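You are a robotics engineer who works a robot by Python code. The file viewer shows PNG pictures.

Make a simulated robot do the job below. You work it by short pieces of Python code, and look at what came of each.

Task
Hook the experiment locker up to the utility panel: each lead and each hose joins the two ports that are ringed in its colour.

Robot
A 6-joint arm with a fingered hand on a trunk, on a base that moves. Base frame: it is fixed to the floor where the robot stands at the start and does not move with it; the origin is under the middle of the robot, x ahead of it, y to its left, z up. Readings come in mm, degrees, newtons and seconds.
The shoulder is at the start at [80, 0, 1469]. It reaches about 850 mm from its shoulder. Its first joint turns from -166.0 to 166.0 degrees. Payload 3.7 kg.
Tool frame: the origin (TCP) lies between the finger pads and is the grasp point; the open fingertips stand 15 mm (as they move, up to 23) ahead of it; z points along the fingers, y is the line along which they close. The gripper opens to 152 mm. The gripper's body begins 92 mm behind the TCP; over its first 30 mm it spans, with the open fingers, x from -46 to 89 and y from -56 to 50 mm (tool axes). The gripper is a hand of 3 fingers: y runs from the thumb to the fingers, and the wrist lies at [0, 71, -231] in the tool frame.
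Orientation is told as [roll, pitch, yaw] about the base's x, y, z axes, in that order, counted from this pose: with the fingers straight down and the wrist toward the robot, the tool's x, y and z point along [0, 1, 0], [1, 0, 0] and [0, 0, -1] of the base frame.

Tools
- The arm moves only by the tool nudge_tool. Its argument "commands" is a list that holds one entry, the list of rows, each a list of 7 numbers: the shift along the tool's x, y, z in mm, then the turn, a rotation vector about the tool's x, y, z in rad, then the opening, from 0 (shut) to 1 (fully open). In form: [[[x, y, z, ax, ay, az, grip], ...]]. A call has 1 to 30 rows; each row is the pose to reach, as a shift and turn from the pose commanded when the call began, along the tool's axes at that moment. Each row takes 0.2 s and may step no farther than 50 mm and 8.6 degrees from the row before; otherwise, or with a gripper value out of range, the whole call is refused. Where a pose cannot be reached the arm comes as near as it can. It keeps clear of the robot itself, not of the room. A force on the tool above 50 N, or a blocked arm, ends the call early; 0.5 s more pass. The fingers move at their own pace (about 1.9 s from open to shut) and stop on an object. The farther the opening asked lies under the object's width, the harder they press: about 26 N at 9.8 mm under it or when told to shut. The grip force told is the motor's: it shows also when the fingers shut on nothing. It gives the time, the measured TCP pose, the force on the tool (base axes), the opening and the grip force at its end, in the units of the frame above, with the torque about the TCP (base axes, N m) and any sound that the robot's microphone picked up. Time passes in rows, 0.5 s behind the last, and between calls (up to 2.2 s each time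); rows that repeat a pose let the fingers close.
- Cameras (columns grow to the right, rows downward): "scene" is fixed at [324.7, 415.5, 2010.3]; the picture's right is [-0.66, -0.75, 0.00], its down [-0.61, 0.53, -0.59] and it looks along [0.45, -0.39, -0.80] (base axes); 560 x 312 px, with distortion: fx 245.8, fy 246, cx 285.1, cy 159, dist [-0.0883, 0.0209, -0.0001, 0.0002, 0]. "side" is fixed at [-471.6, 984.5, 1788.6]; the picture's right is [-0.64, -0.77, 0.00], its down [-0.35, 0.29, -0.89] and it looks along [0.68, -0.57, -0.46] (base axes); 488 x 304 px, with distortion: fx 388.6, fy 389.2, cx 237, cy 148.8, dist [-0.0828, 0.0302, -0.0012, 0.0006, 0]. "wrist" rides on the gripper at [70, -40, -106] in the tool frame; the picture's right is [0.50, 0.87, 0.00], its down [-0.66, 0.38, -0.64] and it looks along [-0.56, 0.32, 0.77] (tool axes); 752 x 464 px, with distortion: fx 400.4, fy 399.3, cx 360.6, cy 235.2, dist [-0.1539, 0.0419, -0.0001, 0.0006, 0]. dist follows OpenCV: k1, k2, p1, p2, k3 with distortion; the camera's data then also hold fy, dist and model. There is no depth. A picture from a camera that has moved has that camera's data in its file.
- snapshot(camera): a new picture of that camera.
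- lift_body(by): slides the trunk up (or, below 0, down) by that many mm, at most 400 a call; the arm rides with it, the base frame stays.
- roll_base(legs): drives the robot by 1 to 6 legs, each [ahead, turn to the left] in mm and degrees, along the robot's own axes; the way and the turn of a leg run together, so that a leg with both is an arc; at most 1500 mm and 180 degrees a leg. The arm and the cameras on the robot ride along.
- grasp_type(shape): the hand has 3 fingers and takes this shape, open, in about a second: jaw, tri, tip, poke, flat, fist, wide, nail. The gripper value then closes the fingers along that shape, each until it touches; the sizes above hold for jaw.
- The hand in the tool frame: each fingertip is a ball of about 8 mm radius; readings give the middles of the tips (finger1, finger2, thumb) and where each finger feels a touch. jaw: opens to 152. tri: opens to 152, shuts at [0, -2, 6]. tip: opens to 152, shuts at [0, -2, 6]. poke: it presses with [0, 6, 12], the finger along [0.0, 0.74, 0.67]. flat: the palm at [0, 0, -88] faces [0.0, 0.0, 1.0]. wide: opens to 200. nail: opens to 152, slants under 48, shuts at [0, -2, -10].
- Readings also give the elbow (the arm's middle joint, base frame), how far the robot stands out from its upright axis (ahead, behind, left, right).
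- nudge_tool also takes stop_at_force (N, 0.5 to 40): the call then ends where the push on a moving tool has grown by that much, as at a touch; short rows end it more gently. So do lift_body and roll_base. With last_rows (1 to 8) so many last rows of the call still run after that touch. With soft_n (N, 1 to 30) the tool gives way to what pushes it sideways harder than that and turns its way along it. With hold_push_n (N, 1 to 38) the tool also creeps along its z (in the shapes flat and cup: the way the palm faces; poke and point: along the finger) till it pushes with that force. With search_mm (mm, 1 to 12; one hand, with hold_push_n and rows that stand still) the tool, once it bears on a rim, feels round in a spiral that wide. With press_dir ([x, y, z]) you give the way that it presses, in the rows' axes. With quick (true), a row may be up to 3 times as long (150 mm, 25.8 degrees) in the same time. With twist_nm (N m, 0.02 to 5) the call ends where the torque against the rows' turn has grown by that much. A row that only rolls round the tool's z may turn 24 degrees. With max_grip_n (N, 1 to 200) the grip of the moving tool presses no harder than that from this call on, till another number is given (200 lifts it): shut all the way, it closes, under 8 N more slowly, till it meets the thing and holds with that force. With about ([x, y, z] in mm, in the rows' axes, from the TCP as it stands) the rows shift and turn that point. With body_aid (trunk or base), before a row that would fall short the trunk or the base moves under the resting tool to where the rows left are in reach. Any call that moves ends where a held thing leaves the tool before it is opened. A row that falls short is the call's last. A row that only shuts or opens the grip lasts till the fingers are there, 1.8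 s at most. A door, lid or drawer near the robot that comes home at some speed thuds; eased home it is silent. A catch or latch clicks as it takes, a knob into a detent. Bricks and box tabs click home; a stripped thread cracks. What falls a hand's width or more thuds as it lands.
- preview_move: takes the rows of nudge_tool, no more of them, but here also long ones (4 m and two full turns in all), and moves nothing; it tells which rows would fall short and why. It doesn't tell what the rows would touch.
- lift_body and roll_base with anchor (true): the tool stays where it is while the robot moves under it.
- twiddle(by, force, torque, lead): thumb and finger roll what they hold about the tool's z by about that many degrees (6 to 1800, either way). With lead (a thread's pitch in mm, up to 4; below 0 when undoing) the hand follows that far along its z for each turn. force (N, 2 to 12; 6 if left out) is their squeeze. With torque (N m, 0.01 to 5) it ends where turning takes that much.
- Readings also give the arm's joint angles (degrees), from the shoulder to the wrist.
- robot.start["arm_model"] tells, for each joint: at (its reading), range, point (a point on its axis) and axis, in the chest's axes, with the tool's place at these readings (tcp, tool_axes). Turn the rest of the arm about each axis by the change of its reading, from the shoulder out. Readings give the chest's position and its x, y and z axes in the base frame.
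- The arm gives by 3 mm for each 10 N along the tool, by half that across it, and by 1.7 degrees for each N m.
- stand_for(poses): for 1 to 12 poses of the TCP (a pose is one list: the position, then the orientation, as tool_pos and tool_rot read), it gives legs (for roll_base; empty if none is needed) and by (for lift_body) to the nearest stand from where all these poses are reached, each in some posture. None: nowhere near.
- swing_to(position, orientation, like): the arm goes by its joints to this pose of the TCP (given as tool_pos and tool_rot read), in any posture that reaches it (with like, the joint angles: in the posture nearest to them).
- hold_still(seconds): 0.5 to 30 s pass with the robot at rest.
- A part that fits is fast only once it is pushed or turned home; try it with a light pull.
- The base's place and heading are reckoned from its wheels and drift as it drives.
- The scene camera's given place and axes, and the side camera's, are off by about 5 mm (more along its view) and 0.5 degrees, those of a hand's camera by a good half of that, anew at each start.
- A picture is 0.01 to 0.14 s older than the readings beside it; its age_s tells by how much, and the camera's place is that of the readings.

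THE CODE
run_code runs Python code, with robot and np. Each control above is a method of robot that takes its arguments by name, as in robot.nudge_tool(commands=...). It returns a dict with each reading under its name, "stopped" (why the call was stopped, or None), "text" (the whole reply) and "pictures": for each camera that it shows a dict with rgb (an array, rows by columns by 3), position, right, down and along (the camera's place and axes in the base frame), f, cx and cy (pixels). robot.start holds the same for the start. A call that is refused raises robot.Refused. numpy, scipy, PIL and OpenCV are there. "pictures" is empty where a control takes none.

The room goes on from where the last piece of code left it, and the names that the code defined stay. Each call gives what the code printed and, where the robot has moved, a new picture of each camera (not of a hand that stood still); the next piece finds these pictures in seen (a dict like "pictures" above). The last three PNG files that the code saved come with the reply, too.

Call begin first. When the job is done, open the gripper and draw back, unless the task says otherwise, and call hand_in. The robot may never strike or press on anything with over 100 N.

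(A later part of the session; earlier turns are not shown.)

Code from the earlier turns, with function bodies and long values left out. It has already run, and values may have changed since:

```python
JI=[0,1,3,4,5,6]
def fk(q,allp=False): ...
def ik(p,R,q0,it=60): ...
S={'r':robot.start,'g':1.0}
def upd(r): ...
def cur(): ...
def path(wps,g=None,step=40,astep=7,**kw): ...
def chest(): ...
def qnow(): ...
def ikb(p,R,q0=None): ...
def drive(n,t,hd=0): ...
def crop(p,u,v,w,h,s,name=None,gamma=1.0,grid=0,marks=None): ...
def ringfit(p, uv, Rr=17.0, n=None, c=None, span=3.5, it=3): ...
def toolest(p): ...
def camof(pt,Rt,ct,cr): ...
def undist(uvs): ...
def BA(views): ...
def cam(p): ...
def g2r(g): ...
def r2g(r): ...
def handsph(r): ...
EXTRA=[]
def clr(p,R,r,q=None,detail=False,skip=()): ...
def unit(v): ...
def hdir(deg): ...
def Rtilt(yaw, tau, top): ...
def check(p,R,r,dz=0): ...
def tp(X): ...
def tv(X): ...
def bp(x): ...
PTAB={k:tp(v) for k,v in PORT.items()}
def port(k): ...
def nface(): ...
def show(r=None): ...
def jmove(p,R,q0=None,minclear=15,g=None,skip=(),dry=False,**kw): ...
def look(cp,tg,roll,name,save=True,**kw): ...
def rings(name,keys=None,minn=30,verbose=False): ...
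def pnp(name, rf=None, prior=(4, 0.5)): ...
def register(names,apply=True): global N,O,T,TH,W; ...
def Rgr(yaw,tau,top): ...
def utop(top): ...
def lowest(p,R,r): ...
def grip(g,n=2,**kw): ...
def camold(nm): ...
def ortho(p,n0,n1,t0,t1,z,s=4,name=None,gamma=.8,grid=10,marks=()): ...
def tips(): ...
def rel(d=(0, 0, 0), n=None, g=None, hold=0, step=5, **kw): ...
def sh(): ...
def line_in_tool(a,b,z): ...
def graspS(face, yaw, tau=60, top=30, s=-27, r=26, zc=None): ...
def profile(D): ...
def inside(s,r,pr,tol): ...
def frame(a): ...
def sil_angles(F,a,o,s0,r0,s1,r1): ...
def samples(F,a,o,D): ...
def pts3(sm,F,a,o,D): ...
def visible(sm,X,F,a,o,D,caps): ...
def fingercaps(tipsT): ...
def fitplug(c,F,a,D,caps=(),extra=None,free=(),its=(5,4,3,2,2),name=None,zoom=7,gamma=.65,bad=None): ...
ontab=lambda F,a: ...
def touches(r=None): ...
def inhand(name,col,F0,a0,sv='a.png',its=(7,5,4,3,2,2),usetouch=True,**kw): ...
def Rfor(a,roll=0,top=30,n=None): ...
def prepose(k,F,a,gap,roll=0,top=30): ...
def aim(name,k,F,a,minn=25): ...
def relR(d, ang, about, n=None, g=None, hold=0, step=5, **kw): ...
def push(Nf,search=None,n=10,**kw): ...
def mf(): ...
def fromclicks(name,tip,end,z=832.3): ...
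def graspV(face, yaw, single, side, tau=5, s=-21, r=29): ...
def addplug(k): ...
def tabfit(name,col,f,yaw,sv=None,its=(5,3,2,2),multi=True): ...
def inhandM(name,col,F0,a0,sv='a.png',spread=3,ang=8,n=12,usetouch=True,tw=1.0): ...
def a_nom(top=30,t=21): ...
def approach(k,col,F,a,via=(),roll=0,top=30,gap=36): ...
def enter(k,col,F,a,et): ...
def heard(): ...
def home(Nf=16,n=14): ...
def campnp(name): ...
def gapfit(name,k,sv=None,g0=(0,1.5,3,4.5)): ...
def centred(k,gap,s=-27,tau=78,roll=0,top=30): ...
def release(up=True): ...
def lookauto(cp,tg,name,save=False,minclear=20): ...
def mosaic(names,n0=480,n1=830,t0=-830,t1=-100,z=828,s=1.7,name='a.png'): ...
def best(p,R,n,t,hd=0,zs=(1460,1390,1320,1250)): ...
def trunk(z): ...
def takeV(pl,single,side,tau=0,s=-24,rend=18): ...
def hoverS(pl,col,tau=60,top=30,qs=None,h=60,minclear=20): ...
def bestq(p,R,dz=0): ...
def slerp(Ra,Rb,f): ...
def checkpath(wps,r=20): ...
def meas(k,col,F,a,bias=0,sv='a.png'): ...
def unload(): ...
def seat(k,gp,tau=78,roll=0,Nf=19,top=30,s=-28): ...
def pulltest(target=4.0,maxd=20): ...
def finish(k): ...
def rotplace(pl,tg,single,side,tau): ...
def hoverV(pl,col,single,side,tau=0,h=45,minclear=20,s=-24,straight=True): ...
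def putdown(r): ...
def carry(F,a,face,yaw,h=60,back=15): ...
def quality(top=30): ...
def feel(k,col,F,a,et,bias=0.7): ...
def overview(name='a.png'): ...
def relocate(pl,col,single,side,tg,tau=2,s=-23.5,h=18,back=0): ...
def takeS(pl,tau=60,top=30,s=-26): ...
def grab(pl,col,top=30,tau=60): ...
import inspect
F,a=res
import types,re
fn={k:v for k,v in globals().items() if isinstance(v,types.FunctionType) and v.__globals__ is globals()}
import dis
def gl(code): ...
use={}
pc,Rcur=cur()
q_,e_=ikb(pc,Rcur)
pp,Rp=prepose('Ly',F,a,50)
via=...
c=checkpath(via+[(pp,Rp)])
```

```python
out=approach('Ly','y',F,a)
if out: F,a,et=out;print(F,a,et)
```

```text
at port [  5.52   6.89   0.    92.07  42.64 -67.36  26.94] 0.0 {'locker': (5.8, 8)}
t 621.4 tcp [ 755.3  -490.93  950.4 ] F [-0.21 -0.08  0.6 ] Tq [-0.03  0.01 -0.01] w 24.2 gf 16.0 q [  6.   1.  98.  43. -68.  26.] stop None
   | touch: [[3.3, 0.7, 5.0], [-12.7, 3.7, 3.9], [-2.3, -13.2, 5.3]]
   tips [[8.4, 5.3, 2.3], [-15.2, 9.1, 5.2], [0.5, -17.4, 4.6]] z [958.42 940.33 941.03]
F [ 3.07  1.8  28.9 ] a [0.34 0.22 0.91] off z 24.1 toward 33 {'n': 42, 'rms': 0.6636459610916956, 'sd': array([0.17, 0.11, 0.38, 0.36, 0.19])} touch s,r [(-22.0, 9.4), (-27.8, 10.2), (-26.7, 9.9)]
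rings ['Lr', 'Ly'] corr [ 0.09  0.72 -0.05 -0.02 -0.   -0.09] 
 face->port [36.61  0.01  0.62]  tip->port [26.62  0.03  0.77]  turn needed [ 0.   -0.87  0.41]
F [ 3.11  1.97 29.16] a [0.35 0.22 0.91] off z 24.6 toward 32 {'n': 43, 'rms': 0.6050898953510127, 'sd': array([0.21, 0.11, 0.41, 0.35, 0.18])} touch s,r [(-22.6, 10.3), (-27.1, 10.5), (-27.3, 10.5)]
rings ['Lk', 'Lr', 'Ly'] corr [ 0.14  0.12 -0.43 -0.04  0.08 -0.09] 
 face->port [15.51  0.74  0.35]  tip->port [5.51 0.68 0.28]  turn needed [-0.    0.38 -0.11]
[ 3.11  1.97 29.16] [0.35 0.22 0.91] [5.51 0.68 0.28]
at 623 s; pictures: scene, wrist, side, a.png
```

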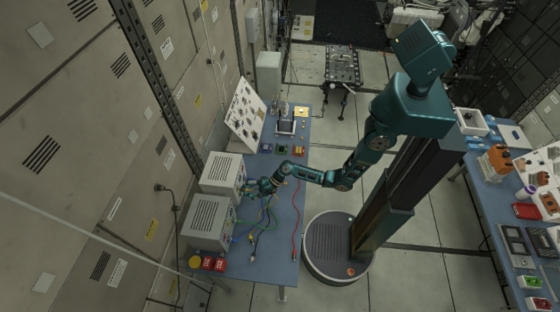

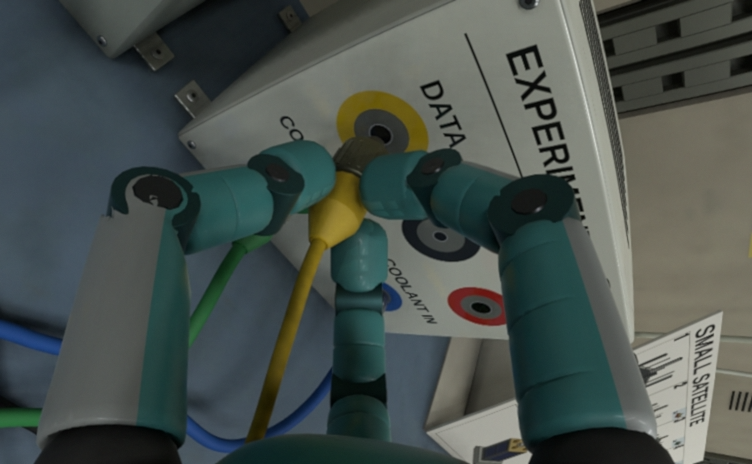

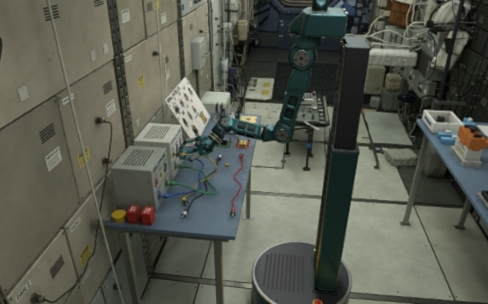

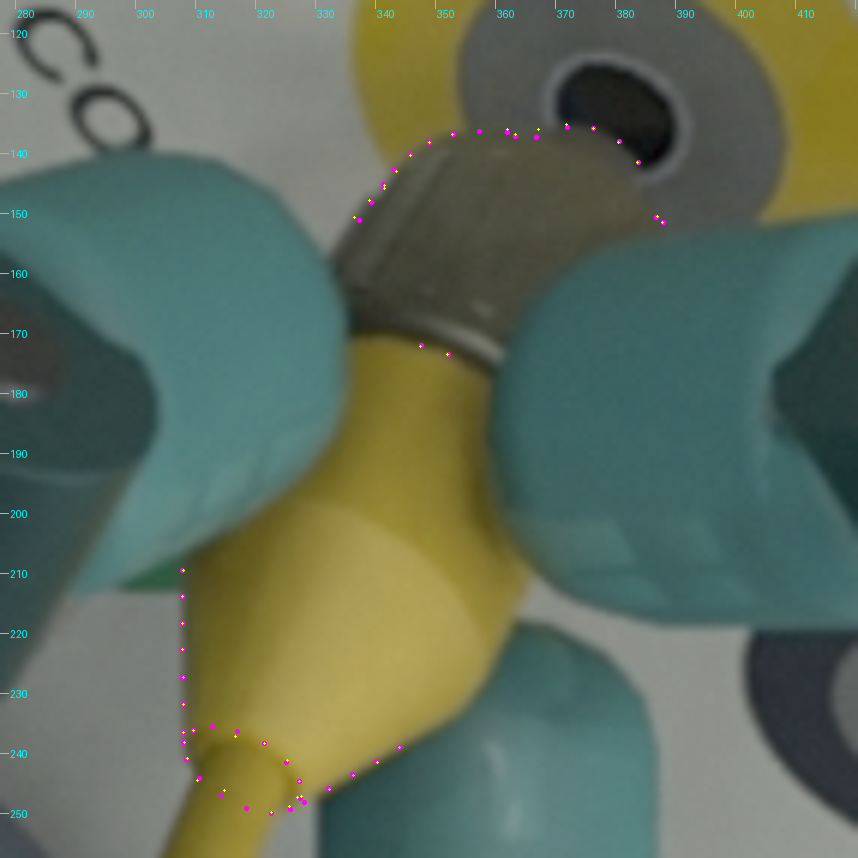

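```python
F,a,et=feel('Ly','y',F,a,et)
if et[0]<-0.9:
    push(11,n=12);sh();h=heard();print(h)
    F,a,et=meas('Ly','y',F,a,0.7)
```

```text
F [ 3.06  1.93 29.27] a [0.35 0.22 0.91] off z 24.6 toward 32 {'n': 40, 'rms': 0.7107274142716868, 'sd': array([0.22, 0.12, 0.43, 0.36, 0.18])} touch s,r [(-22.4, 9.4), (-27.3, 10.0), (-27.0, 10.9)]
rings ['Lk', 'Lr', 'Ly'] corr [ 0.11 -0.14 -0.05  0.02 -0.03 -0.08] 
 face->port [13.7   0.92 -0.04]  tip->port [ 3.7   0.84 -0.12]  turn needed [-0.    0.42 -0.22]
F [ 3.02  1.93 29.37] a [0.36 0.22 0.91] off z 24.7 toward 32 {'n': 41, 'rms': 0.617041720720906, 'sd': array([0.21, 0.12, 0.42, 0.35, 0.18])} touch s,r [(-22.4, 9.6), (-27.3, 10.8), (-27.9, 11.4)]
rings ['Lk', 'Lr', 'Ly'] corr [-0.04 -0.32  0.5  -0.03  0.02 -0.02] 
 face->port [13.7  -0.04  0.25]  tip->port [ 3.7  -0.13  0.17]  turn needed [-0.    0.49 -0.3 ]
t 628.8 tcp [ 784.46 -489.39  953.1 ] F [-1.72  0.33 -1.3 ] Tq [-0.01  0.03  0.01] w 24.4 gf 23.2 q [  6.   6.  93.  44. -67.  26.] stop stopped in row 16: the force on the tool changed by as much as was asked; the commanded pose now lies on the row's line, as far along as the tool got
   | touch: [[3.8, 1.2, 5.9], [-13.2, 4.9, 4.1], [-1.9, -13.0, 4.2]]
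   | stopped in row 16: the force on the tool changed by as much as was asked; the commanded pose now lies on the row's line, as far along as the tool got
F [ 1.89  1.74 29.15] a [0.33 0.21 0.92] off z 22.8 toward 33 {'n': 38, 'rms': 0.7970063589041466, 'sd': array([0.27, 0.13, 0.43, 0.45, 0.25])} touch s,r [(-20.9, 10.3), (-27.4, 10.8), (-27.3, 10.4)]
rings ['Lk', 'Lr'] corr [ 0.21 -0.94 -0.61  0.03  0.1  -0.17] 
 face->port [ 7.27  0.48 -0.55]  tip->port [-2.73  0.45 -0.27]  turn needed [ 0.01 -1.63  0.05]
{'top': 9.0, 'pair': 31.1, 'drop': 17.6, 'nt': 3}
t 631.7 tcp [ 788.04 -490.19  954.4 ] F [-11.47  -1.41   1.  ] Tq [ 0.    0.11 -0.02] w 24.9 gf 23.4 q [  6.   7.  91.  44. -67.  26.] stop None
   | mean force: [-6.09, -6.25, 0.44]
   | touch: [[3.0, 2.2, 6.4], [-13.7, 4.8, 4.0], [-2.2, -13.7, 4.1]]
   tips [[8.1, 3.9, 0.8], [-15.6, 9.2, 4.3], [0.0, -17.7, 4.2]] z [962.23 944.38 944.73]
[]
F [ 1.5   1.56 28.65] a [0.32 0.2  0.93] off z 22.2 toward 32 {'n': 37, 'rms': 0.6849939060895508, 'sd': array([0.27, 0.14, 0.44, 0.53, 0.27])} touch s,r [(-20.0, 9.9), (-27.0, 10.9), (-27.0, 11.0)]
rings ['Lk', 'Lr'] corr [ 0.25 -0.12 -0.88 -0.05  0.12 -0.07] 
 face->port [ 4.14  0.68 -0.59]  tip->port [-5.85  0.6  -0.17]  turn needed [ 0.01 -2.37 -0.24]
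at 632 s; pictures: scene, wrist, side, a.png
```

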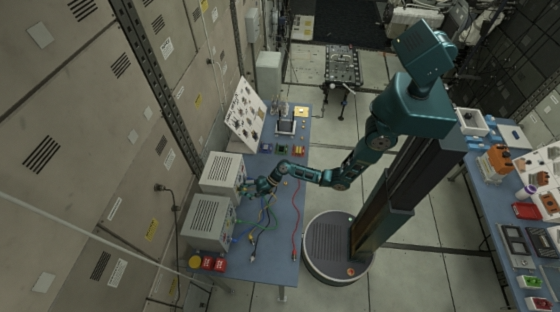

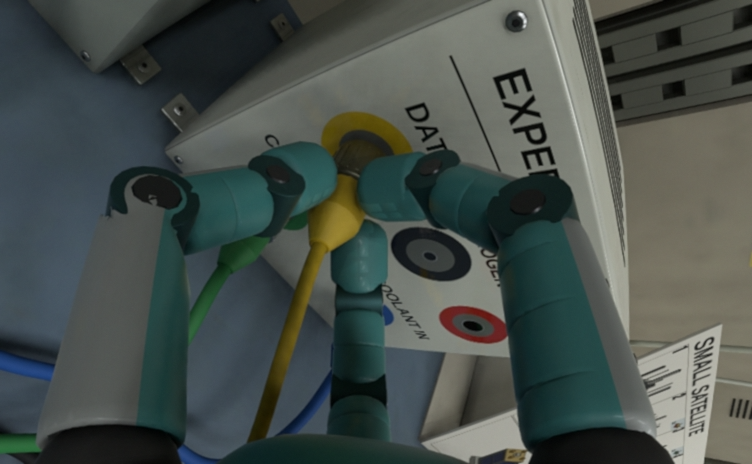

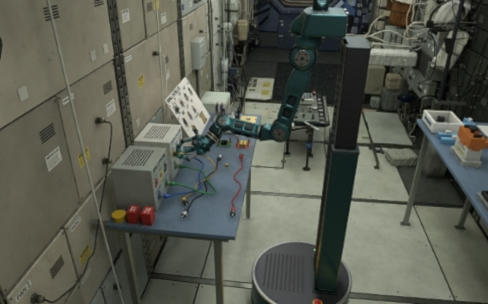

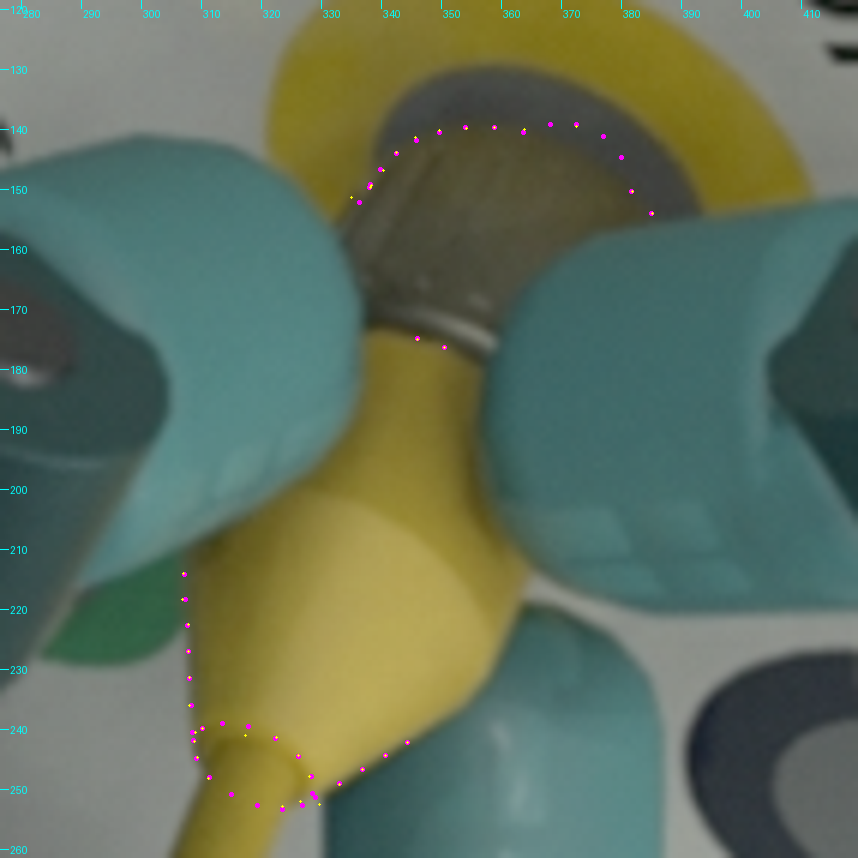

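```python
push(17,n=14);sh();h=heard();print(h)
F,a,et=meas('Ly','y',F,a,0.7)
```

```text
t 634.8 tcp [ 793.97 -491.06  952.4 ] F [-15.92  -1.59   0.1 ] Tq [-0.05  0.08 -0.04] w 25.7 gf 23.0 q [  6.   8.  90.  43. -67.  26.] stop None
   | mean force: [-10.28, -10.28, 0.55]
   | touch: [[3.5, 2.0, 8.0], [-13.5, 5.6, 4.1], [-1.5, -12.5, 3.6]]
   | heard: snap
   tips [[7.5, 4.2, 1.1], [-15.6, 9.2, 4.3], [0.0, -17.7, 4.2]] z [959.75 942.39 942.72]
['heard: snap']
F [ 2.48  0.91 29.01] a [0.38 0.18 0.9 ] off z 25.2 toward 25 {'n': 41, 'rms': 0.8752643125082881, 'sd': array([0.18, 0.13, 0.45, 0.57, 0.25])} touch s,r [(-18.4, 10.2), (-27.8, 11.1), (-27.0, 10.7)]
rings ['Lk', 'Lr'] corr [-0.54  0.98 -0.74 -0.05  0.07 -0.07] 
 face->port [-1.76 -0.79 -0.12]  tip->port [-11.74  -1.36  -0.19]  turn needed [-0.    0.39 -2.97]
at 635 s; pictures: scene, wrist, side, a.png
```

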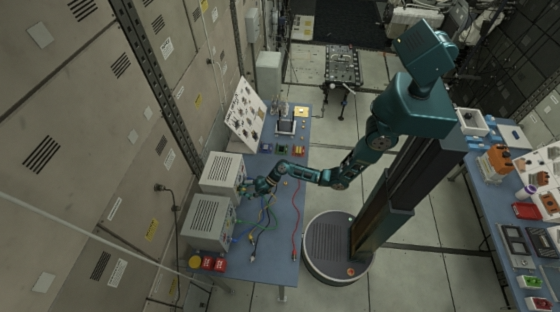

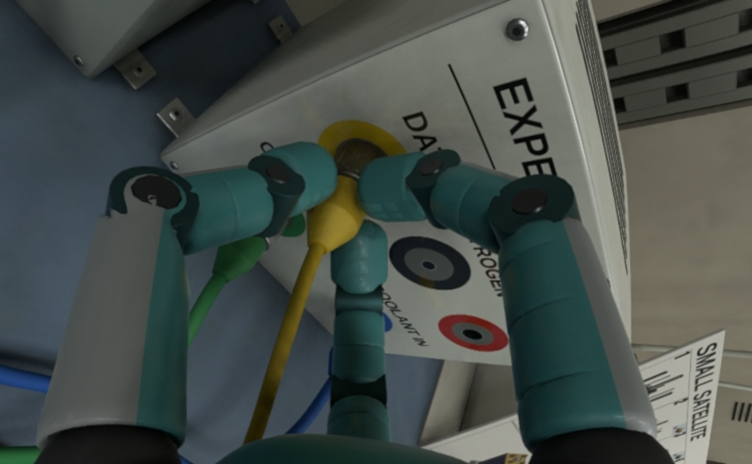

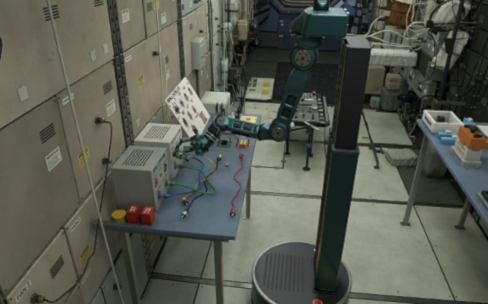

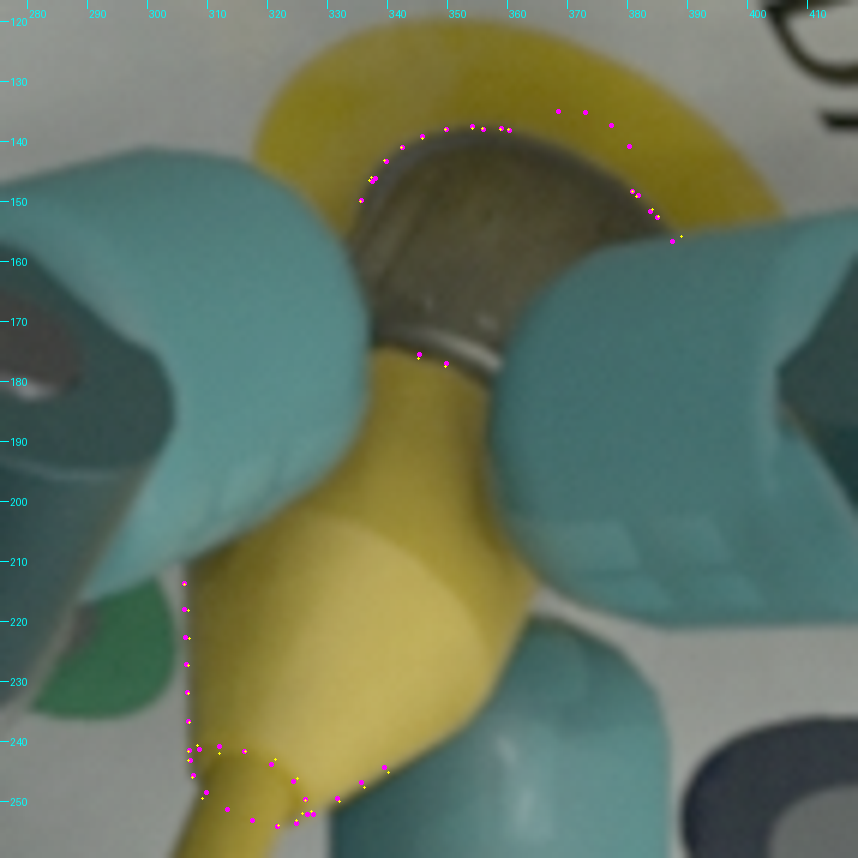

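```python
print(finish('Ly'))
```

```text
[(3.0, -8.3, 795.1), (6.0, -4.6, 794.7), (9.0, 1.0, 794.5), (10.3, 3.9, 794.6), (10.9, 4.3, 794.5)]
holds True
t 643.3 tcp [ 794.55 -488.77  954.1 ] F [-0.03  0.56 -0.1 ] Tq [0.01 0.02 0.02] w 46.1 gf 0.1 q [  6.   7.  91.  44. -67.  25.] stop None
   | mean force: [0.41, 0.23, 0.76]
t 645.9 tcp [ 766.03 -490.34  975.7 ] F [ 1.47 -1.05 -0.1 ] Tq [ 0.01 -0.01  0.  ] w 47.1 gf 0.0 q [  6.   3. 101.  42. -71.  29.] stop None
Ly gap etc [ 0.09 -0.16 -0.  ] axis [1.   0.01 0.01] 76 0.86
t 649.1 tcp [ 727.61 -489.77 1029.2 ] F [ 0.51 -0.18 -0.4 ] Tq [-0.02  0.01  0.  ] w 47.1 gf 0.1 q [  7.  -2. 118.  41. -81.  37.] stop None
True
at 649 s; pictures: scene, wrist, side, a.png
```

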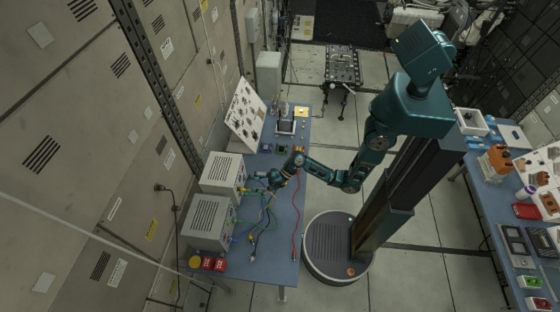

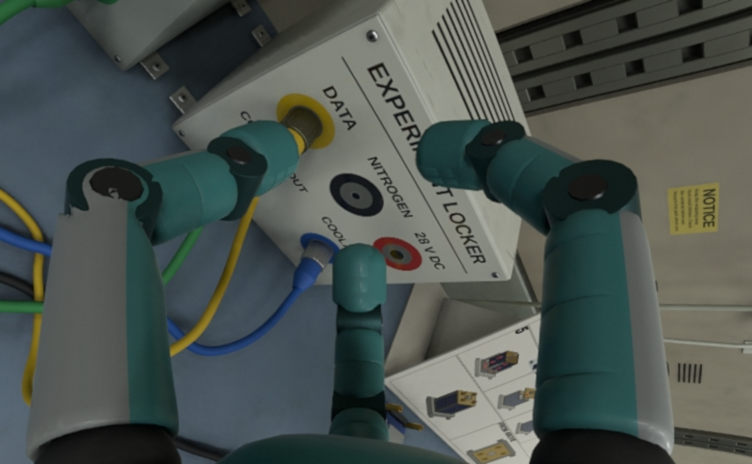

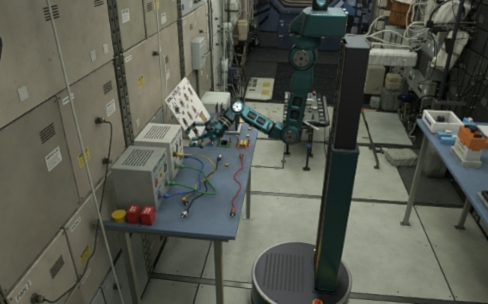

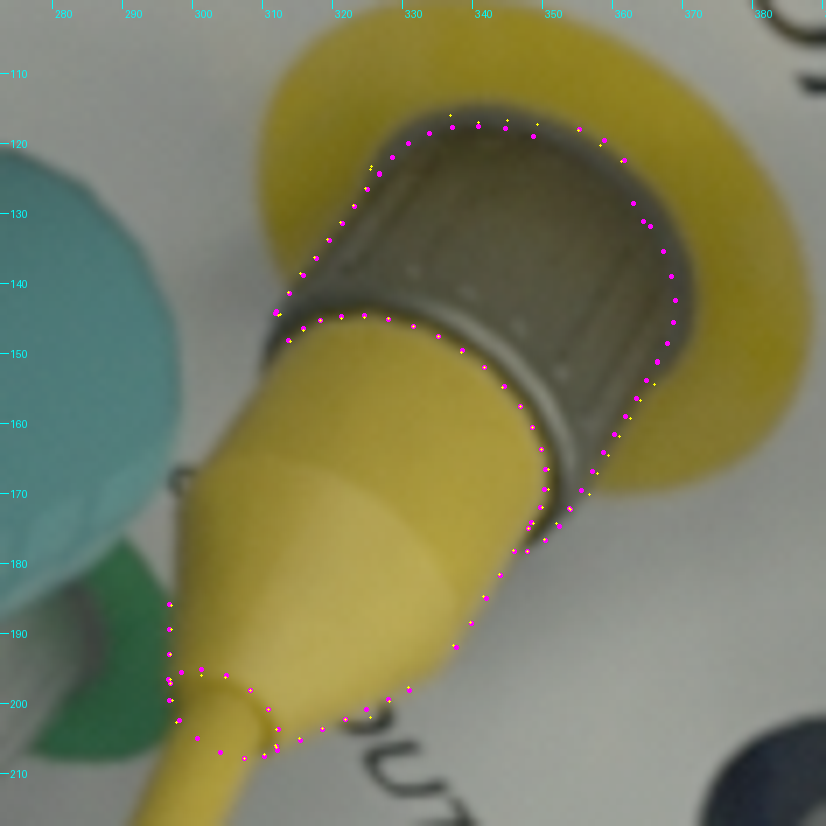

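```python
overview()
```

```text
t 654.5 tcp [ 614.31 -246.18  988.2 ] F [ 0.1  -0.49 -0.4 ] Tq [-0.01 -0.02 -0.01] w 151.0 gf 0.1 q [-23.  -3. 114.  56. -69.  78.] stop None
t 656.4 tcp [ 626.48 -440.97  985.4 ] F [0.19 0.36 0.2 ] Tq [-0.01 -0.04 -0.05] w 151.0 gf 0.0 q [  8. -17. 124.  62. -67.  74.] stop None
t 658.2 tcp [ 608.67 -643.    974.6 ] F [ 0.21  0.08 -0.2 ] Tq [-0.    0.03 -0.01] w 151.0 gf 0.1 q [ 42. -16. 121.  66. -71.  74.] stop None
at 658 s; pictures: scene, wrist, side, a.png
```

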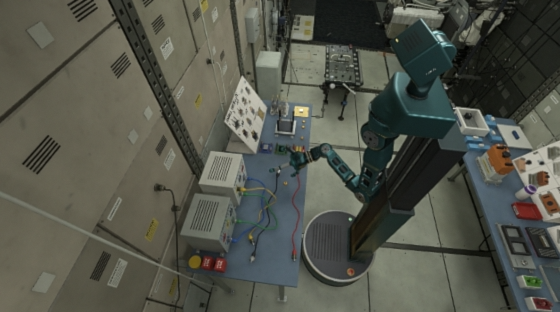

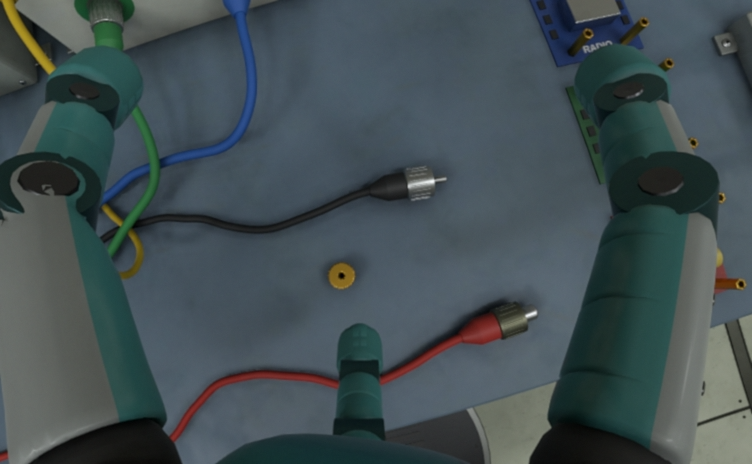

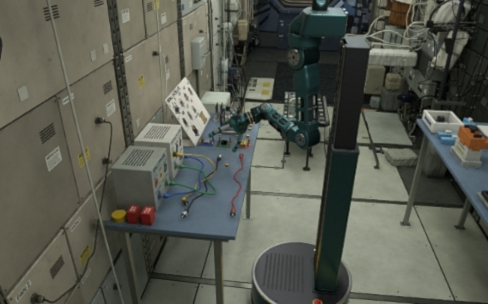

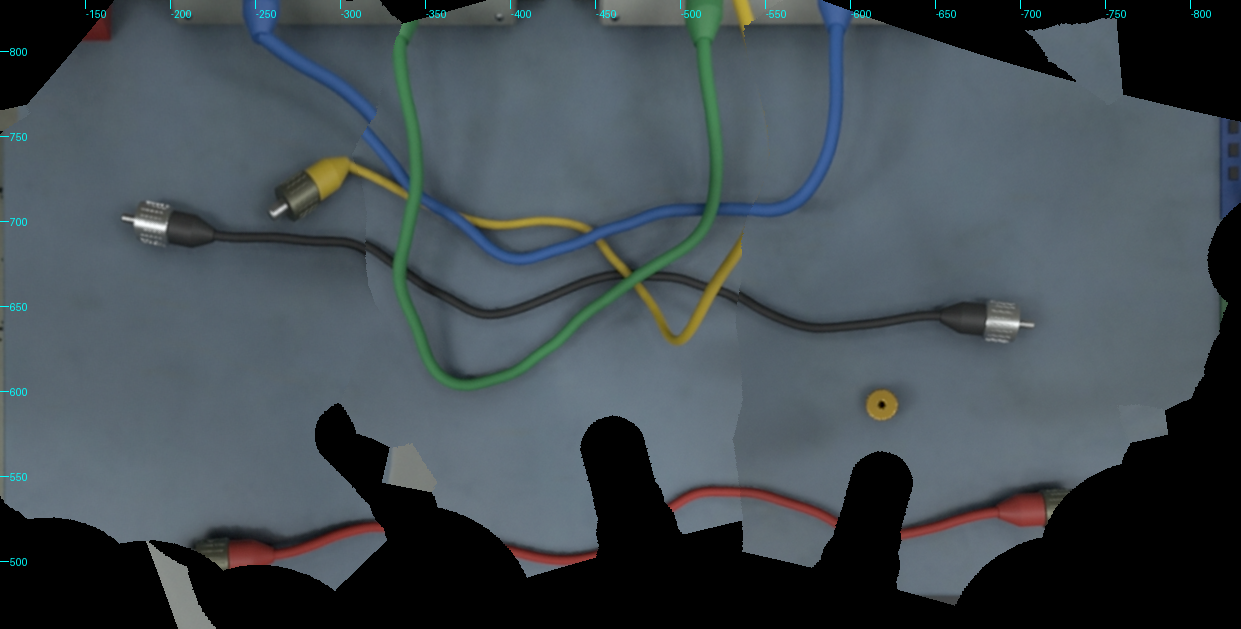

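```python
KR=tabfit('o3','k',(638.6,-698.3),-96.7,'a.png');print(KR)
print([e for e in EXTRA if e[0] not in PTAB])
for tg in [((690,-700),-60),((700,-705),-60),((705,-715),-60),((715,-715),-55),((720,-705),-65),((700,-720),-70),((720,-720),-70)]:
    p,R=graspS(*tg,tau=60,top=30,r=27);print(tg,bestq(p,R),clr(p,R,27,detail=True))
for single,side in ((270,1),(150,-1)):
    for tau in (2,8):
        A,B=rotplace(KR,((712,-712),-52),single,side,tau);print(single,side,tau,bestq(*A),bestq(*B),clr(*A,28,detail=True),clr(*B,28,detail=True))
```

```text
k [ 639.41 -697.13  832.12] -94.8 pitch -1.3 99 0.87
(array([ 639.41, -697.13]), np.float64(-94.77306683870735))
[('nut', array([ 590.5, -619.5,  828. ]), 11)]
((690, -700), -60) (63, [6, -2, 84, -7, -33, 98]) {'table': (-0.4, 15), 'nut': (19.9, 11)}
((700, -705), -60) (65, [7, 0, 82, -6, -33, 97]) {'table': (-0.4, 15), 'nut': (27.3, 10)}
((705, -715), -60) (67, [9, 1, 80, -4, -33, 94]) {'table': (-0.4, 15), 'nut': (30.4, 35)}
((715, -715), -55) (67, [12, 1, 80, 7, -33, 80]) {'table': (-0.4, 15), 'nut': (30.3, 35)}
((720, -705), -65) (60, [4, 5, 75, -17, -34, 112]) {'table': (-0.4, 15)}
((700, -720), -70) (53, [4, 4, 76, -22, -35, 119]) {'table': (-0.4, 15), 'nut': (36.5, 10)}
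((720, -720), -70) (52, [4, 8, 71, -23, -34, 120]) {'table': (-0.4, 15)}
270 1 2 (19, [26, 6, 90, 17, -57, 153]) (41, [31, 26, 61, 41, -74, 103]) {'table': (-1.0, 8), 'nut': (15.0, 15)} {'table': (-1.0, 8)}
270 1 8 (23, [28, 2, 93, 23, -52, 149]) (41, [34, 24, 61, 47, -74, 98]) {'table': (-0.9, 8), 'nut': (14.0, 15)} {'table': (-0.9, 8)}
150 -1 2 (27, [32, 18, 73, 41, -88, 91]) None {'table': (-1.0, 17), 'nut': (36.2, 15)} {'table': (-1.0, 17), 'locker': (29.5, 44)}
150 -1 8 (28, [34, 14, 79, 44, -87, 88]) None {'table': (-0.9, 17), 'nut': (35.6, 15)} {'table': (-0.9, 17)}
at 658 s; pictures: a.png
```

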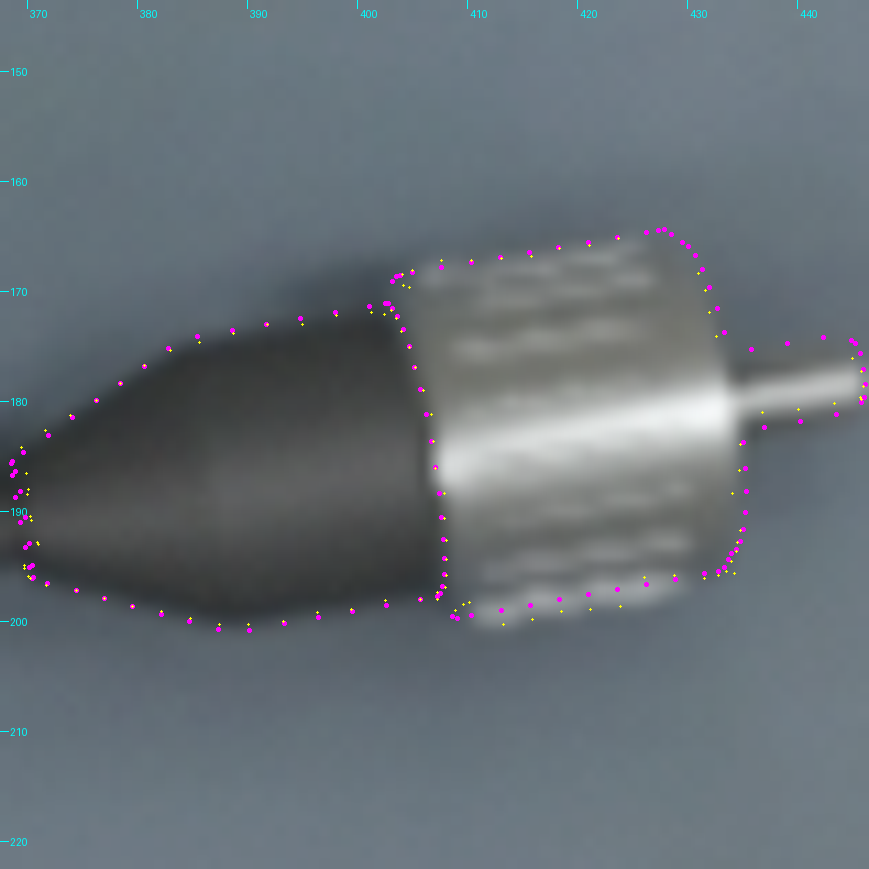

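```python
pl=hoverV(KR,'k',270,1,tau=2,h=45,straight=False);print(pl)
```

```text
grasp (18, [26, 6, 90, 17, -57, 154]) (15, [26, 6, 99, 16, -66, 157]) {'table': (-1.0, 8), 'nut': (13.7, 15)}
t 664.5 tcp [ 637.3 -672.8  882.6] F [-0.12 -0.43  0.  ] Tq [ 0.02 -0.01  0.03] w 39.1 gf 0.1 q [ 26.   6.  99.  16. -66. 157.] stop None
t 665.3 tcp [ 636.54 -673.19  863.2 ] F [ 0.05 -0.85 -0.2 ] Tq [-0.03  0.01  0.  ] w 39.1 gf 0.0 q [ 26.   6.  95.  16. -62. 156.] stop None
k [ 639.48 -697.5   832.34] -96.9 pitch -1.0 69 0.71
(array([ 639.48, -697.5 ]), np.float64(-96.93967607823507))
at 665 s; pictures: scene, wrist, side, a.png
```

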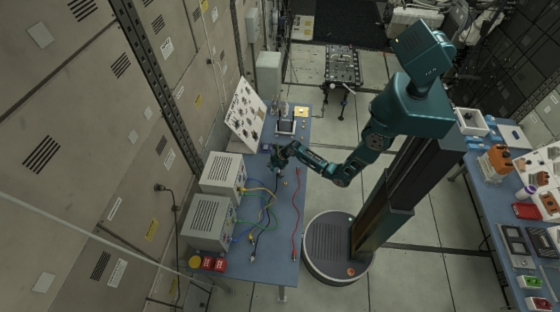

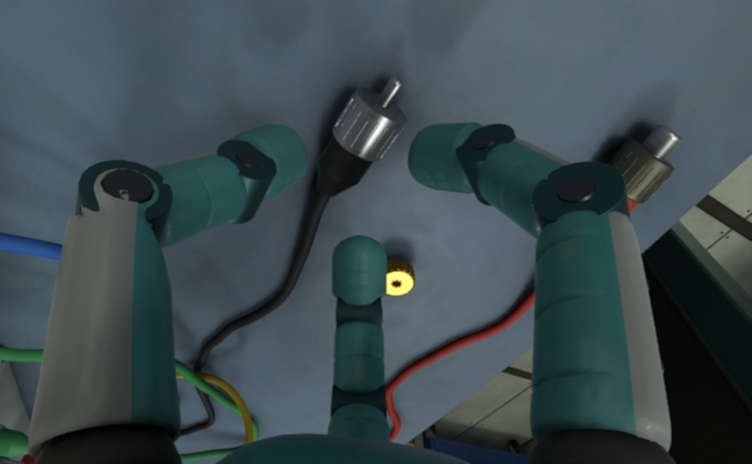

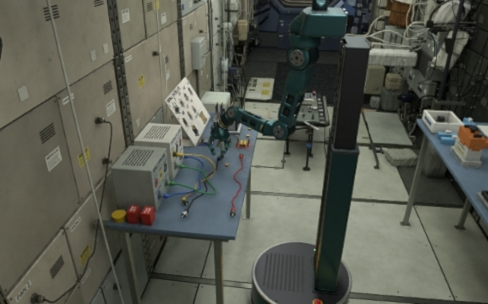

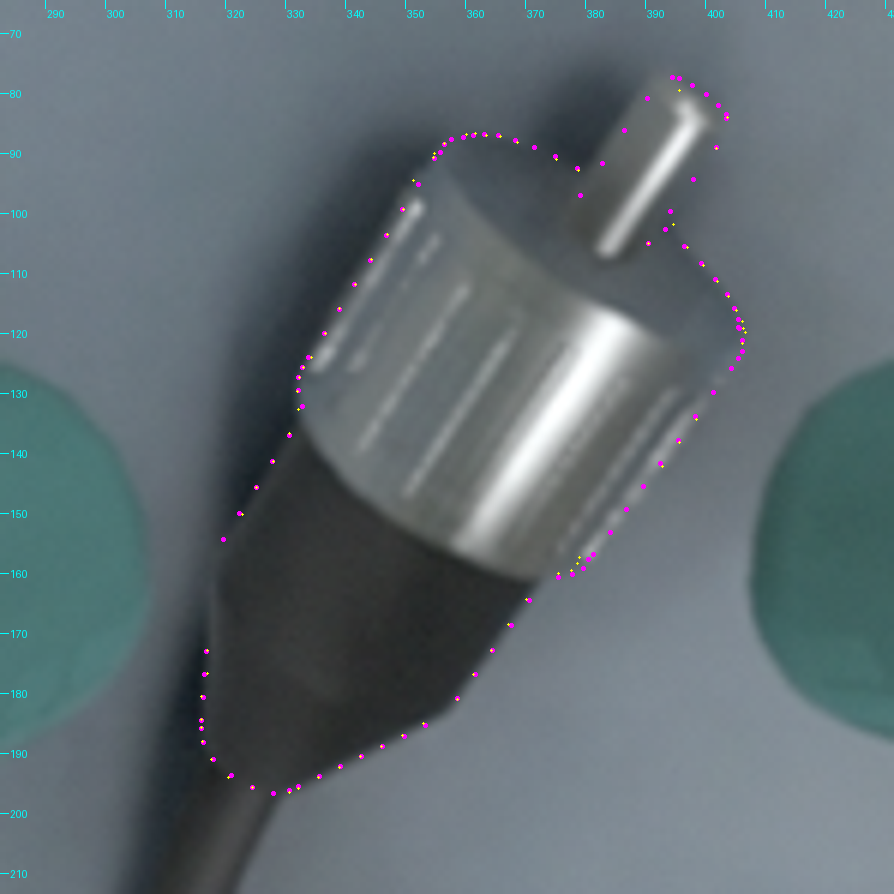

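```python
ok=relocate(pl,'k',270,1,((712,-708),-52));print(ok)
if ok: pl2=tabfit('n2','k',(712,-708),-58,'c.png');print(pl2)
```

```text
t 668.6 tcp [ 635.77 -673.3   836.  ] F [ 0.13 -1.06  4.3 ] Tq [-0.02  0.07  0.01] w 39.5 gf 0.0 q [ 25.   6.  89.  16. -56. 156.] stop None
   | mean force: [0.45, -0.9, 3.88]
   | touch: [[21.6, 18.0, 15.6], [-21.0, 17.6, 15.5], -]
   tips [[23.9, 13.4, 6.1], [-23.3, 13.9, 6.1], [-0.3, -27.6, 6.9]] z [829.35 829.5  830.07]
t 670.1 tcp [ 635.83 -671.88  834.7 ] F [0.21 0.08 1.3 ] Tq [-0.    0.01  0.  ] w 29.8 gf 1.7 q [ 25.   6.  89.  16. -55. 156.] stop None
   | mean force: [0.03, -0.26, 1.28]
   | touch: [[14.4, 3.0, 5.0], -, [1.6, -15.9, 5.4]]
   tips [[17.5, 10.4, 5.0], [-16.7, 9.1, 5.1], [0.1, -23.1, 6.3]] z [829.25 829.37 829.21]
t 672.4 tcp [ 636.01 -672.44  835.7 ] F [-1.4  -0.36  2.7 ] Tq [-0.04 -0.04  0.01] w 25.1 gf 20.6 q [ 25.   6.  89.  16. -55. 156.] stop None
   | mean force: [-0.68, -0.48, 3.19]
   | touch: [[10.0, 1.8, 2.3], [-6.9, 1.3, 1.8], [0.4, -17.8, 5.5]]
   tips [[11.1, 7.3, 1.9], [-10.3, 6.4, 2.4], [0.0, -22.1, 6.2]] z [833.48 833.09 830.35]
t 674.5 tcp [ 636.18 -671.79  847.3 ] F [-0.36  0.19 -0.4 ] Tq [-0.01  0.03  0.03] w 22.3 gf 9.1 q [ 25.   6.  92.  15. -58. 157.] stop None
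   | mean force: [-0.26, 0.36, -0.22]
   | touch: [[10.4, 1.2, 4.9], [-7.0, 1.6, 3.2], [0.7, -18.3, 5.8]]
   tips [[10.8, 6.8, 3.9], [-10.3, 5.6, 3.2], [0.2, -22.3, 7.4]] z [843.11 843.96 840.68]
t 675.0 tcp [ 636.26 -671.86  847.2 ] F [ 0.51 -0.33 -0.4 ] Tq [-0.01 -0.01  0.02] w 22.2 gf 15.6 q [ 25.   6.  92.  15. -58. 157.] stop None
   | mean force: [0.01, 0.3, -0.28]
   | touch: [[10.1, 0.5, 4.1], [-6.6, 1.4, 2.4], [1.0, -18.4, 6.3]]
F [ 23.73 -12.35  10.32] a [ 0.97 -0.21  0.15] off z 81.4 toward -12 {'n': 41, 'rms': 0.7901732350155386, 'sd': array([0.24, 0.15, 0.82, 1.22, 0.32])} touch s,r [(-16.8, 10.3), (-33.4, 7.6), (-21.3, 10.8)]
path clear 10.1 (array([ 690.37, -692.05,  846.5 ]), {'table': (10.1, 8)}) margin 14 max step 7 end [ 29.  21.  71.  36. -69. 118.]
t 677.9 tcp [ 690.27 -693.24  847.1 ] F [ 0.29 -0.13 -0.4 ] Tq [ 0.05 -0.   -0.01] w 22.3 gf 15.4 q [ 29.  21.  70.  36. -68. 118.] stop None
   | touch: [[9.3, 0.6, 3.7], [-7.4, 0.7, 1.9], [1.2, -17.8, 5.8]]
   tips [[11.0, 6.7, 3.2], [-10.3, 5.6, 3.2], [0.2, -22.3, 7.4]] z [843.62 843.77 840.44]
t 679.3 tcp [ 689.26 -692.87  838.  ] F [ 0.45 -0.54 -0.8 ] Tq [-0.01  0.01 -0.02] w 22.3 gf 15.2 q [ 30.  21.  68.  37. -67. 116.] stop None
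   | touch: [[10.6, 1.8, 4.4], [-6.8, 0.6, 1.3], [1.1, -18.8, 5.8]]
   tips [[11.0, 6.7, 3.2], [-10.3, 5.6, 3.2], [0.2, -22.3, 7.4]] z [834.52 834.67 831.34]
t 682.6 tcp [ 690.3  -690.05  896.8 ] F [ 0.16 -0.27  0.1 ] Tq [0.04 0.02 0.02] w 42.0 gf 0.0 q [ 29.  20.  81.  34. -78. 125.] stop None
True
k [ 711.78 -711.43  832.27] -57.0 pitch 0.4 73 1.0
(array([ 711.78, -711.43]), np.float64(-56.99253361006802))
at 683 s; pictures: scene, wrist, side, b.png, a.png, c.png
```

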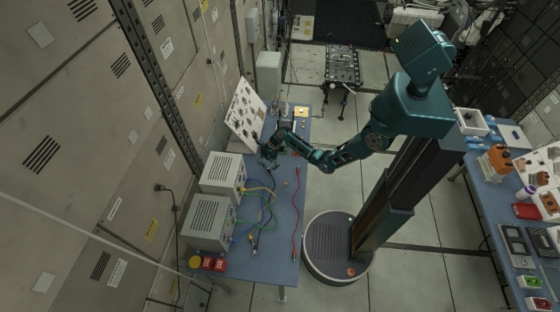

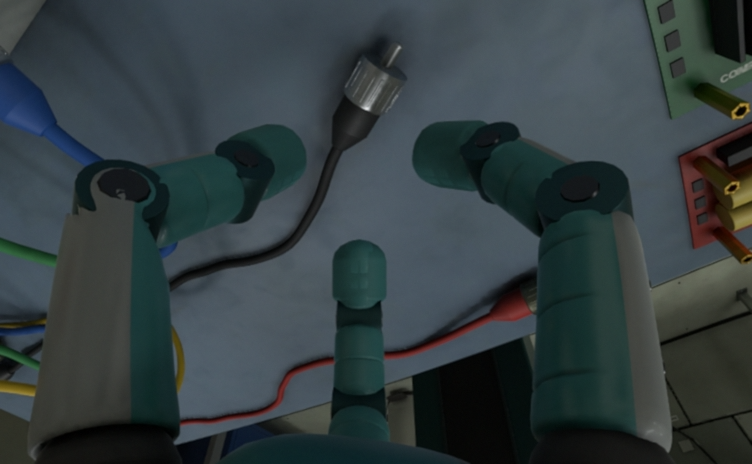

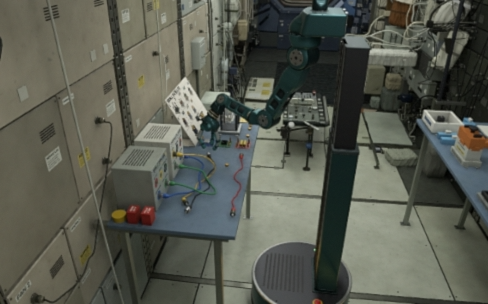

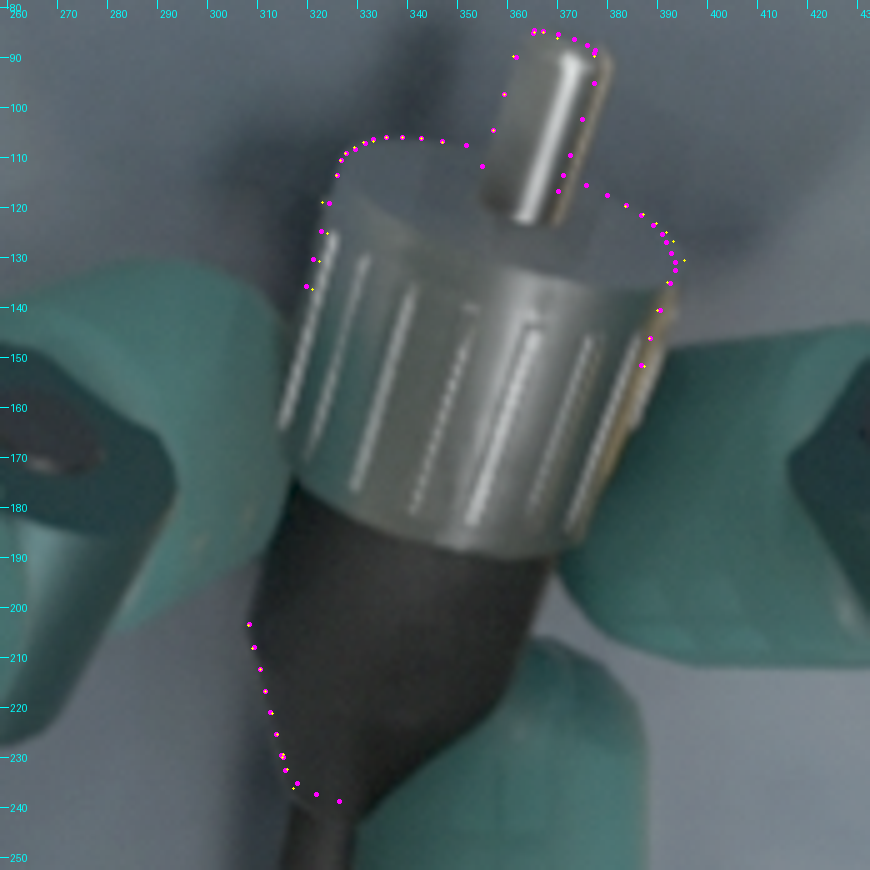

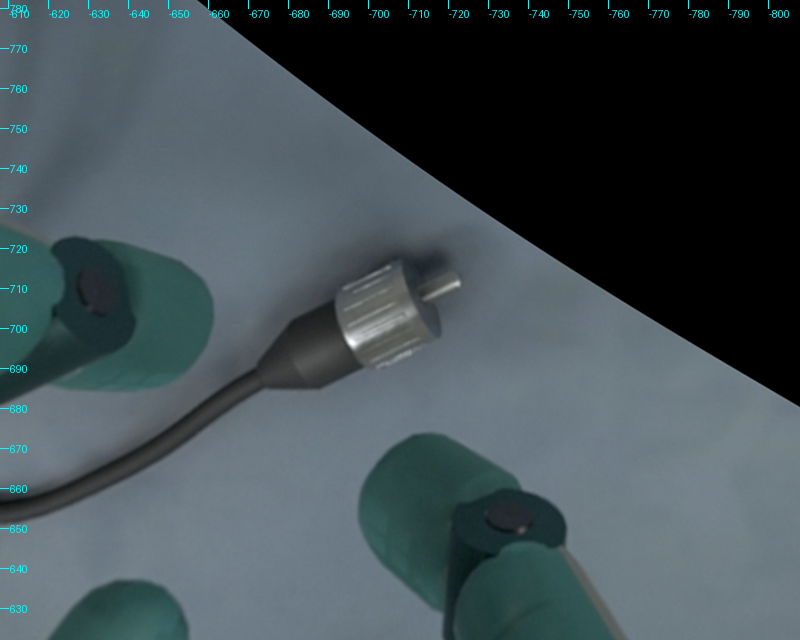

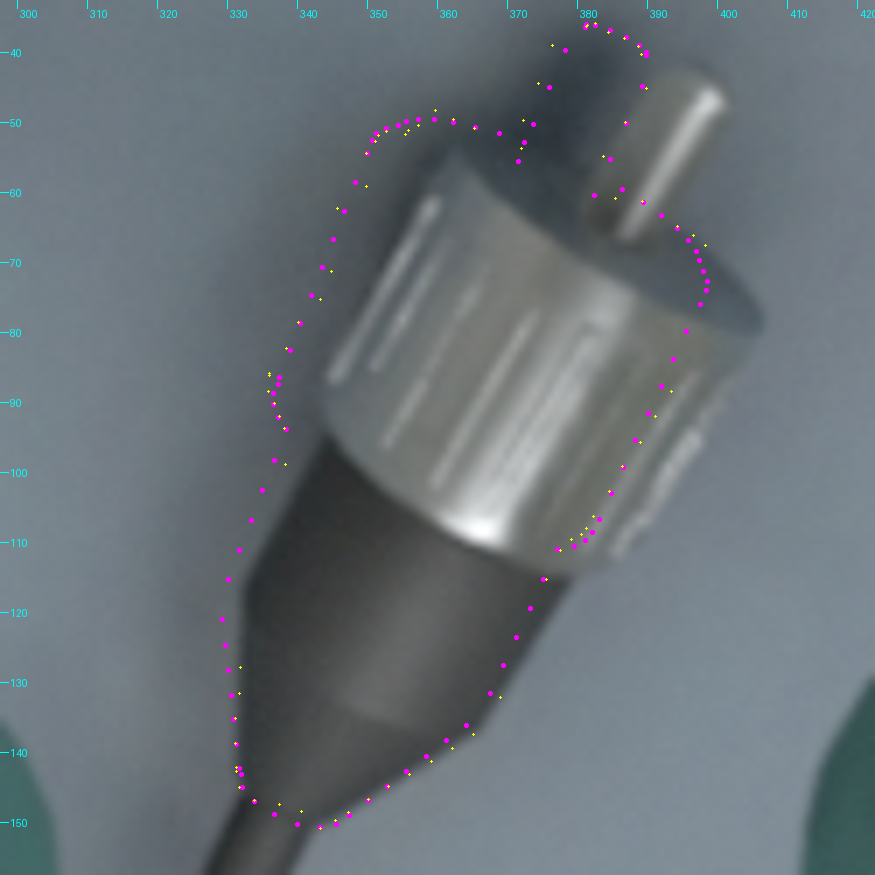

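```python
g0=fromclicks('n2',(396,46),(338,148));print(g0)
pl2=tabfit('n2','k',*g0,'c.png');print(pl2)
p,R=graspS(*pl2,tau=60,top=30,r=27);print(bestq(p,R),clr(p,R,27,detail=True))
```

```text
len 54.13937480733717
(array([ 707.58, -712.72]), np.float64(-62.85513128768048))
k [ 707.75 -713.53  831.99] -63.4 pitch 1.6 85 0.89
(array([ 707.75, -713.53]), np.float64(-63.35102955522436))
(67, [6, 3, 78, -12, -33, 105]) {'table': (-0.4, 15), 'nut': (36.5, 10)}
at 683 s; pictures: c.png
```

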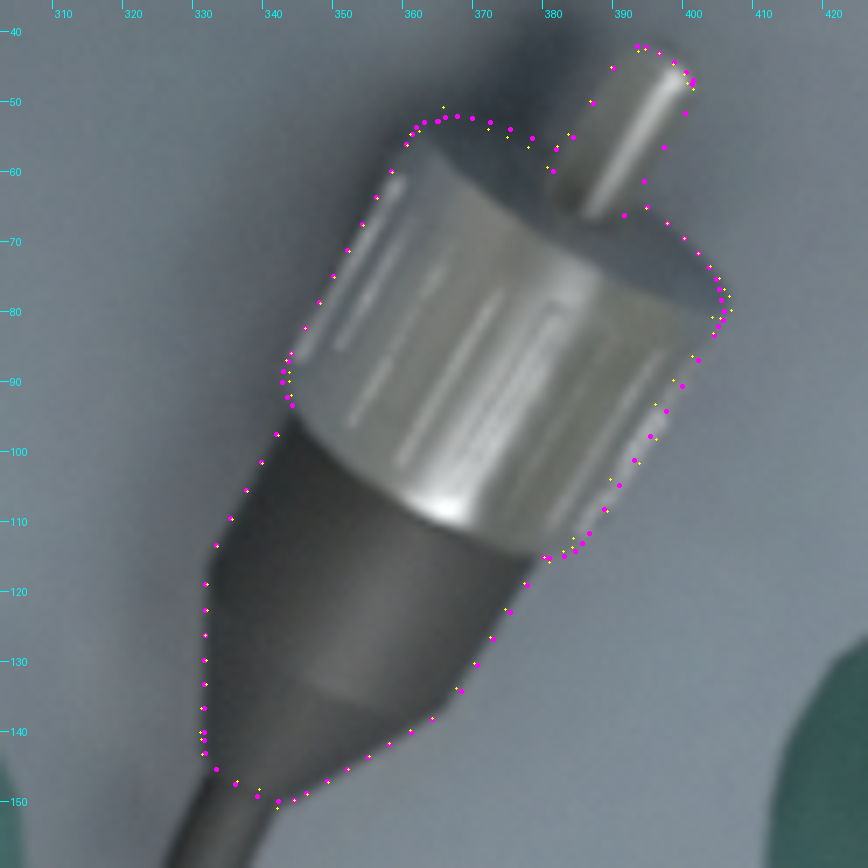

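```python
pl=hoverS(pl2,'k',h=70,minclear=15);print(pl)
```

```text
grasp (67, [6, 3, 78, -12, -33, 105]) {'table': (-0.4, 15), 'nut': (36.5, 10)}
t 687.3 tcp [ 696.5  -693.18  916.9 ] F [ 0.35  0.09 -0.1 ] Tq [-0.04  0.01 -0.01] w 37.8 gf 0.0 q [  7.   1.  95.  -8. -48. 100.] stop None
t 688.6 tcp [ 696.79 -690.76  861.6 ] F [ 0.25 -0.76  0.9 ] Tq [-0.    0.06  0.02] w 37.8 gf 0.1 q [  6.   2.  81. -11. -35. 103.] stop None
k [ 708.19 -712.58  832.37] -64.4 pitch -1.6 76 0.88
(array([ 708.19, -712.58]), np.float64(-64.35199409049667))
at 689 s; pictures: scene, wrist, side, a.png
```

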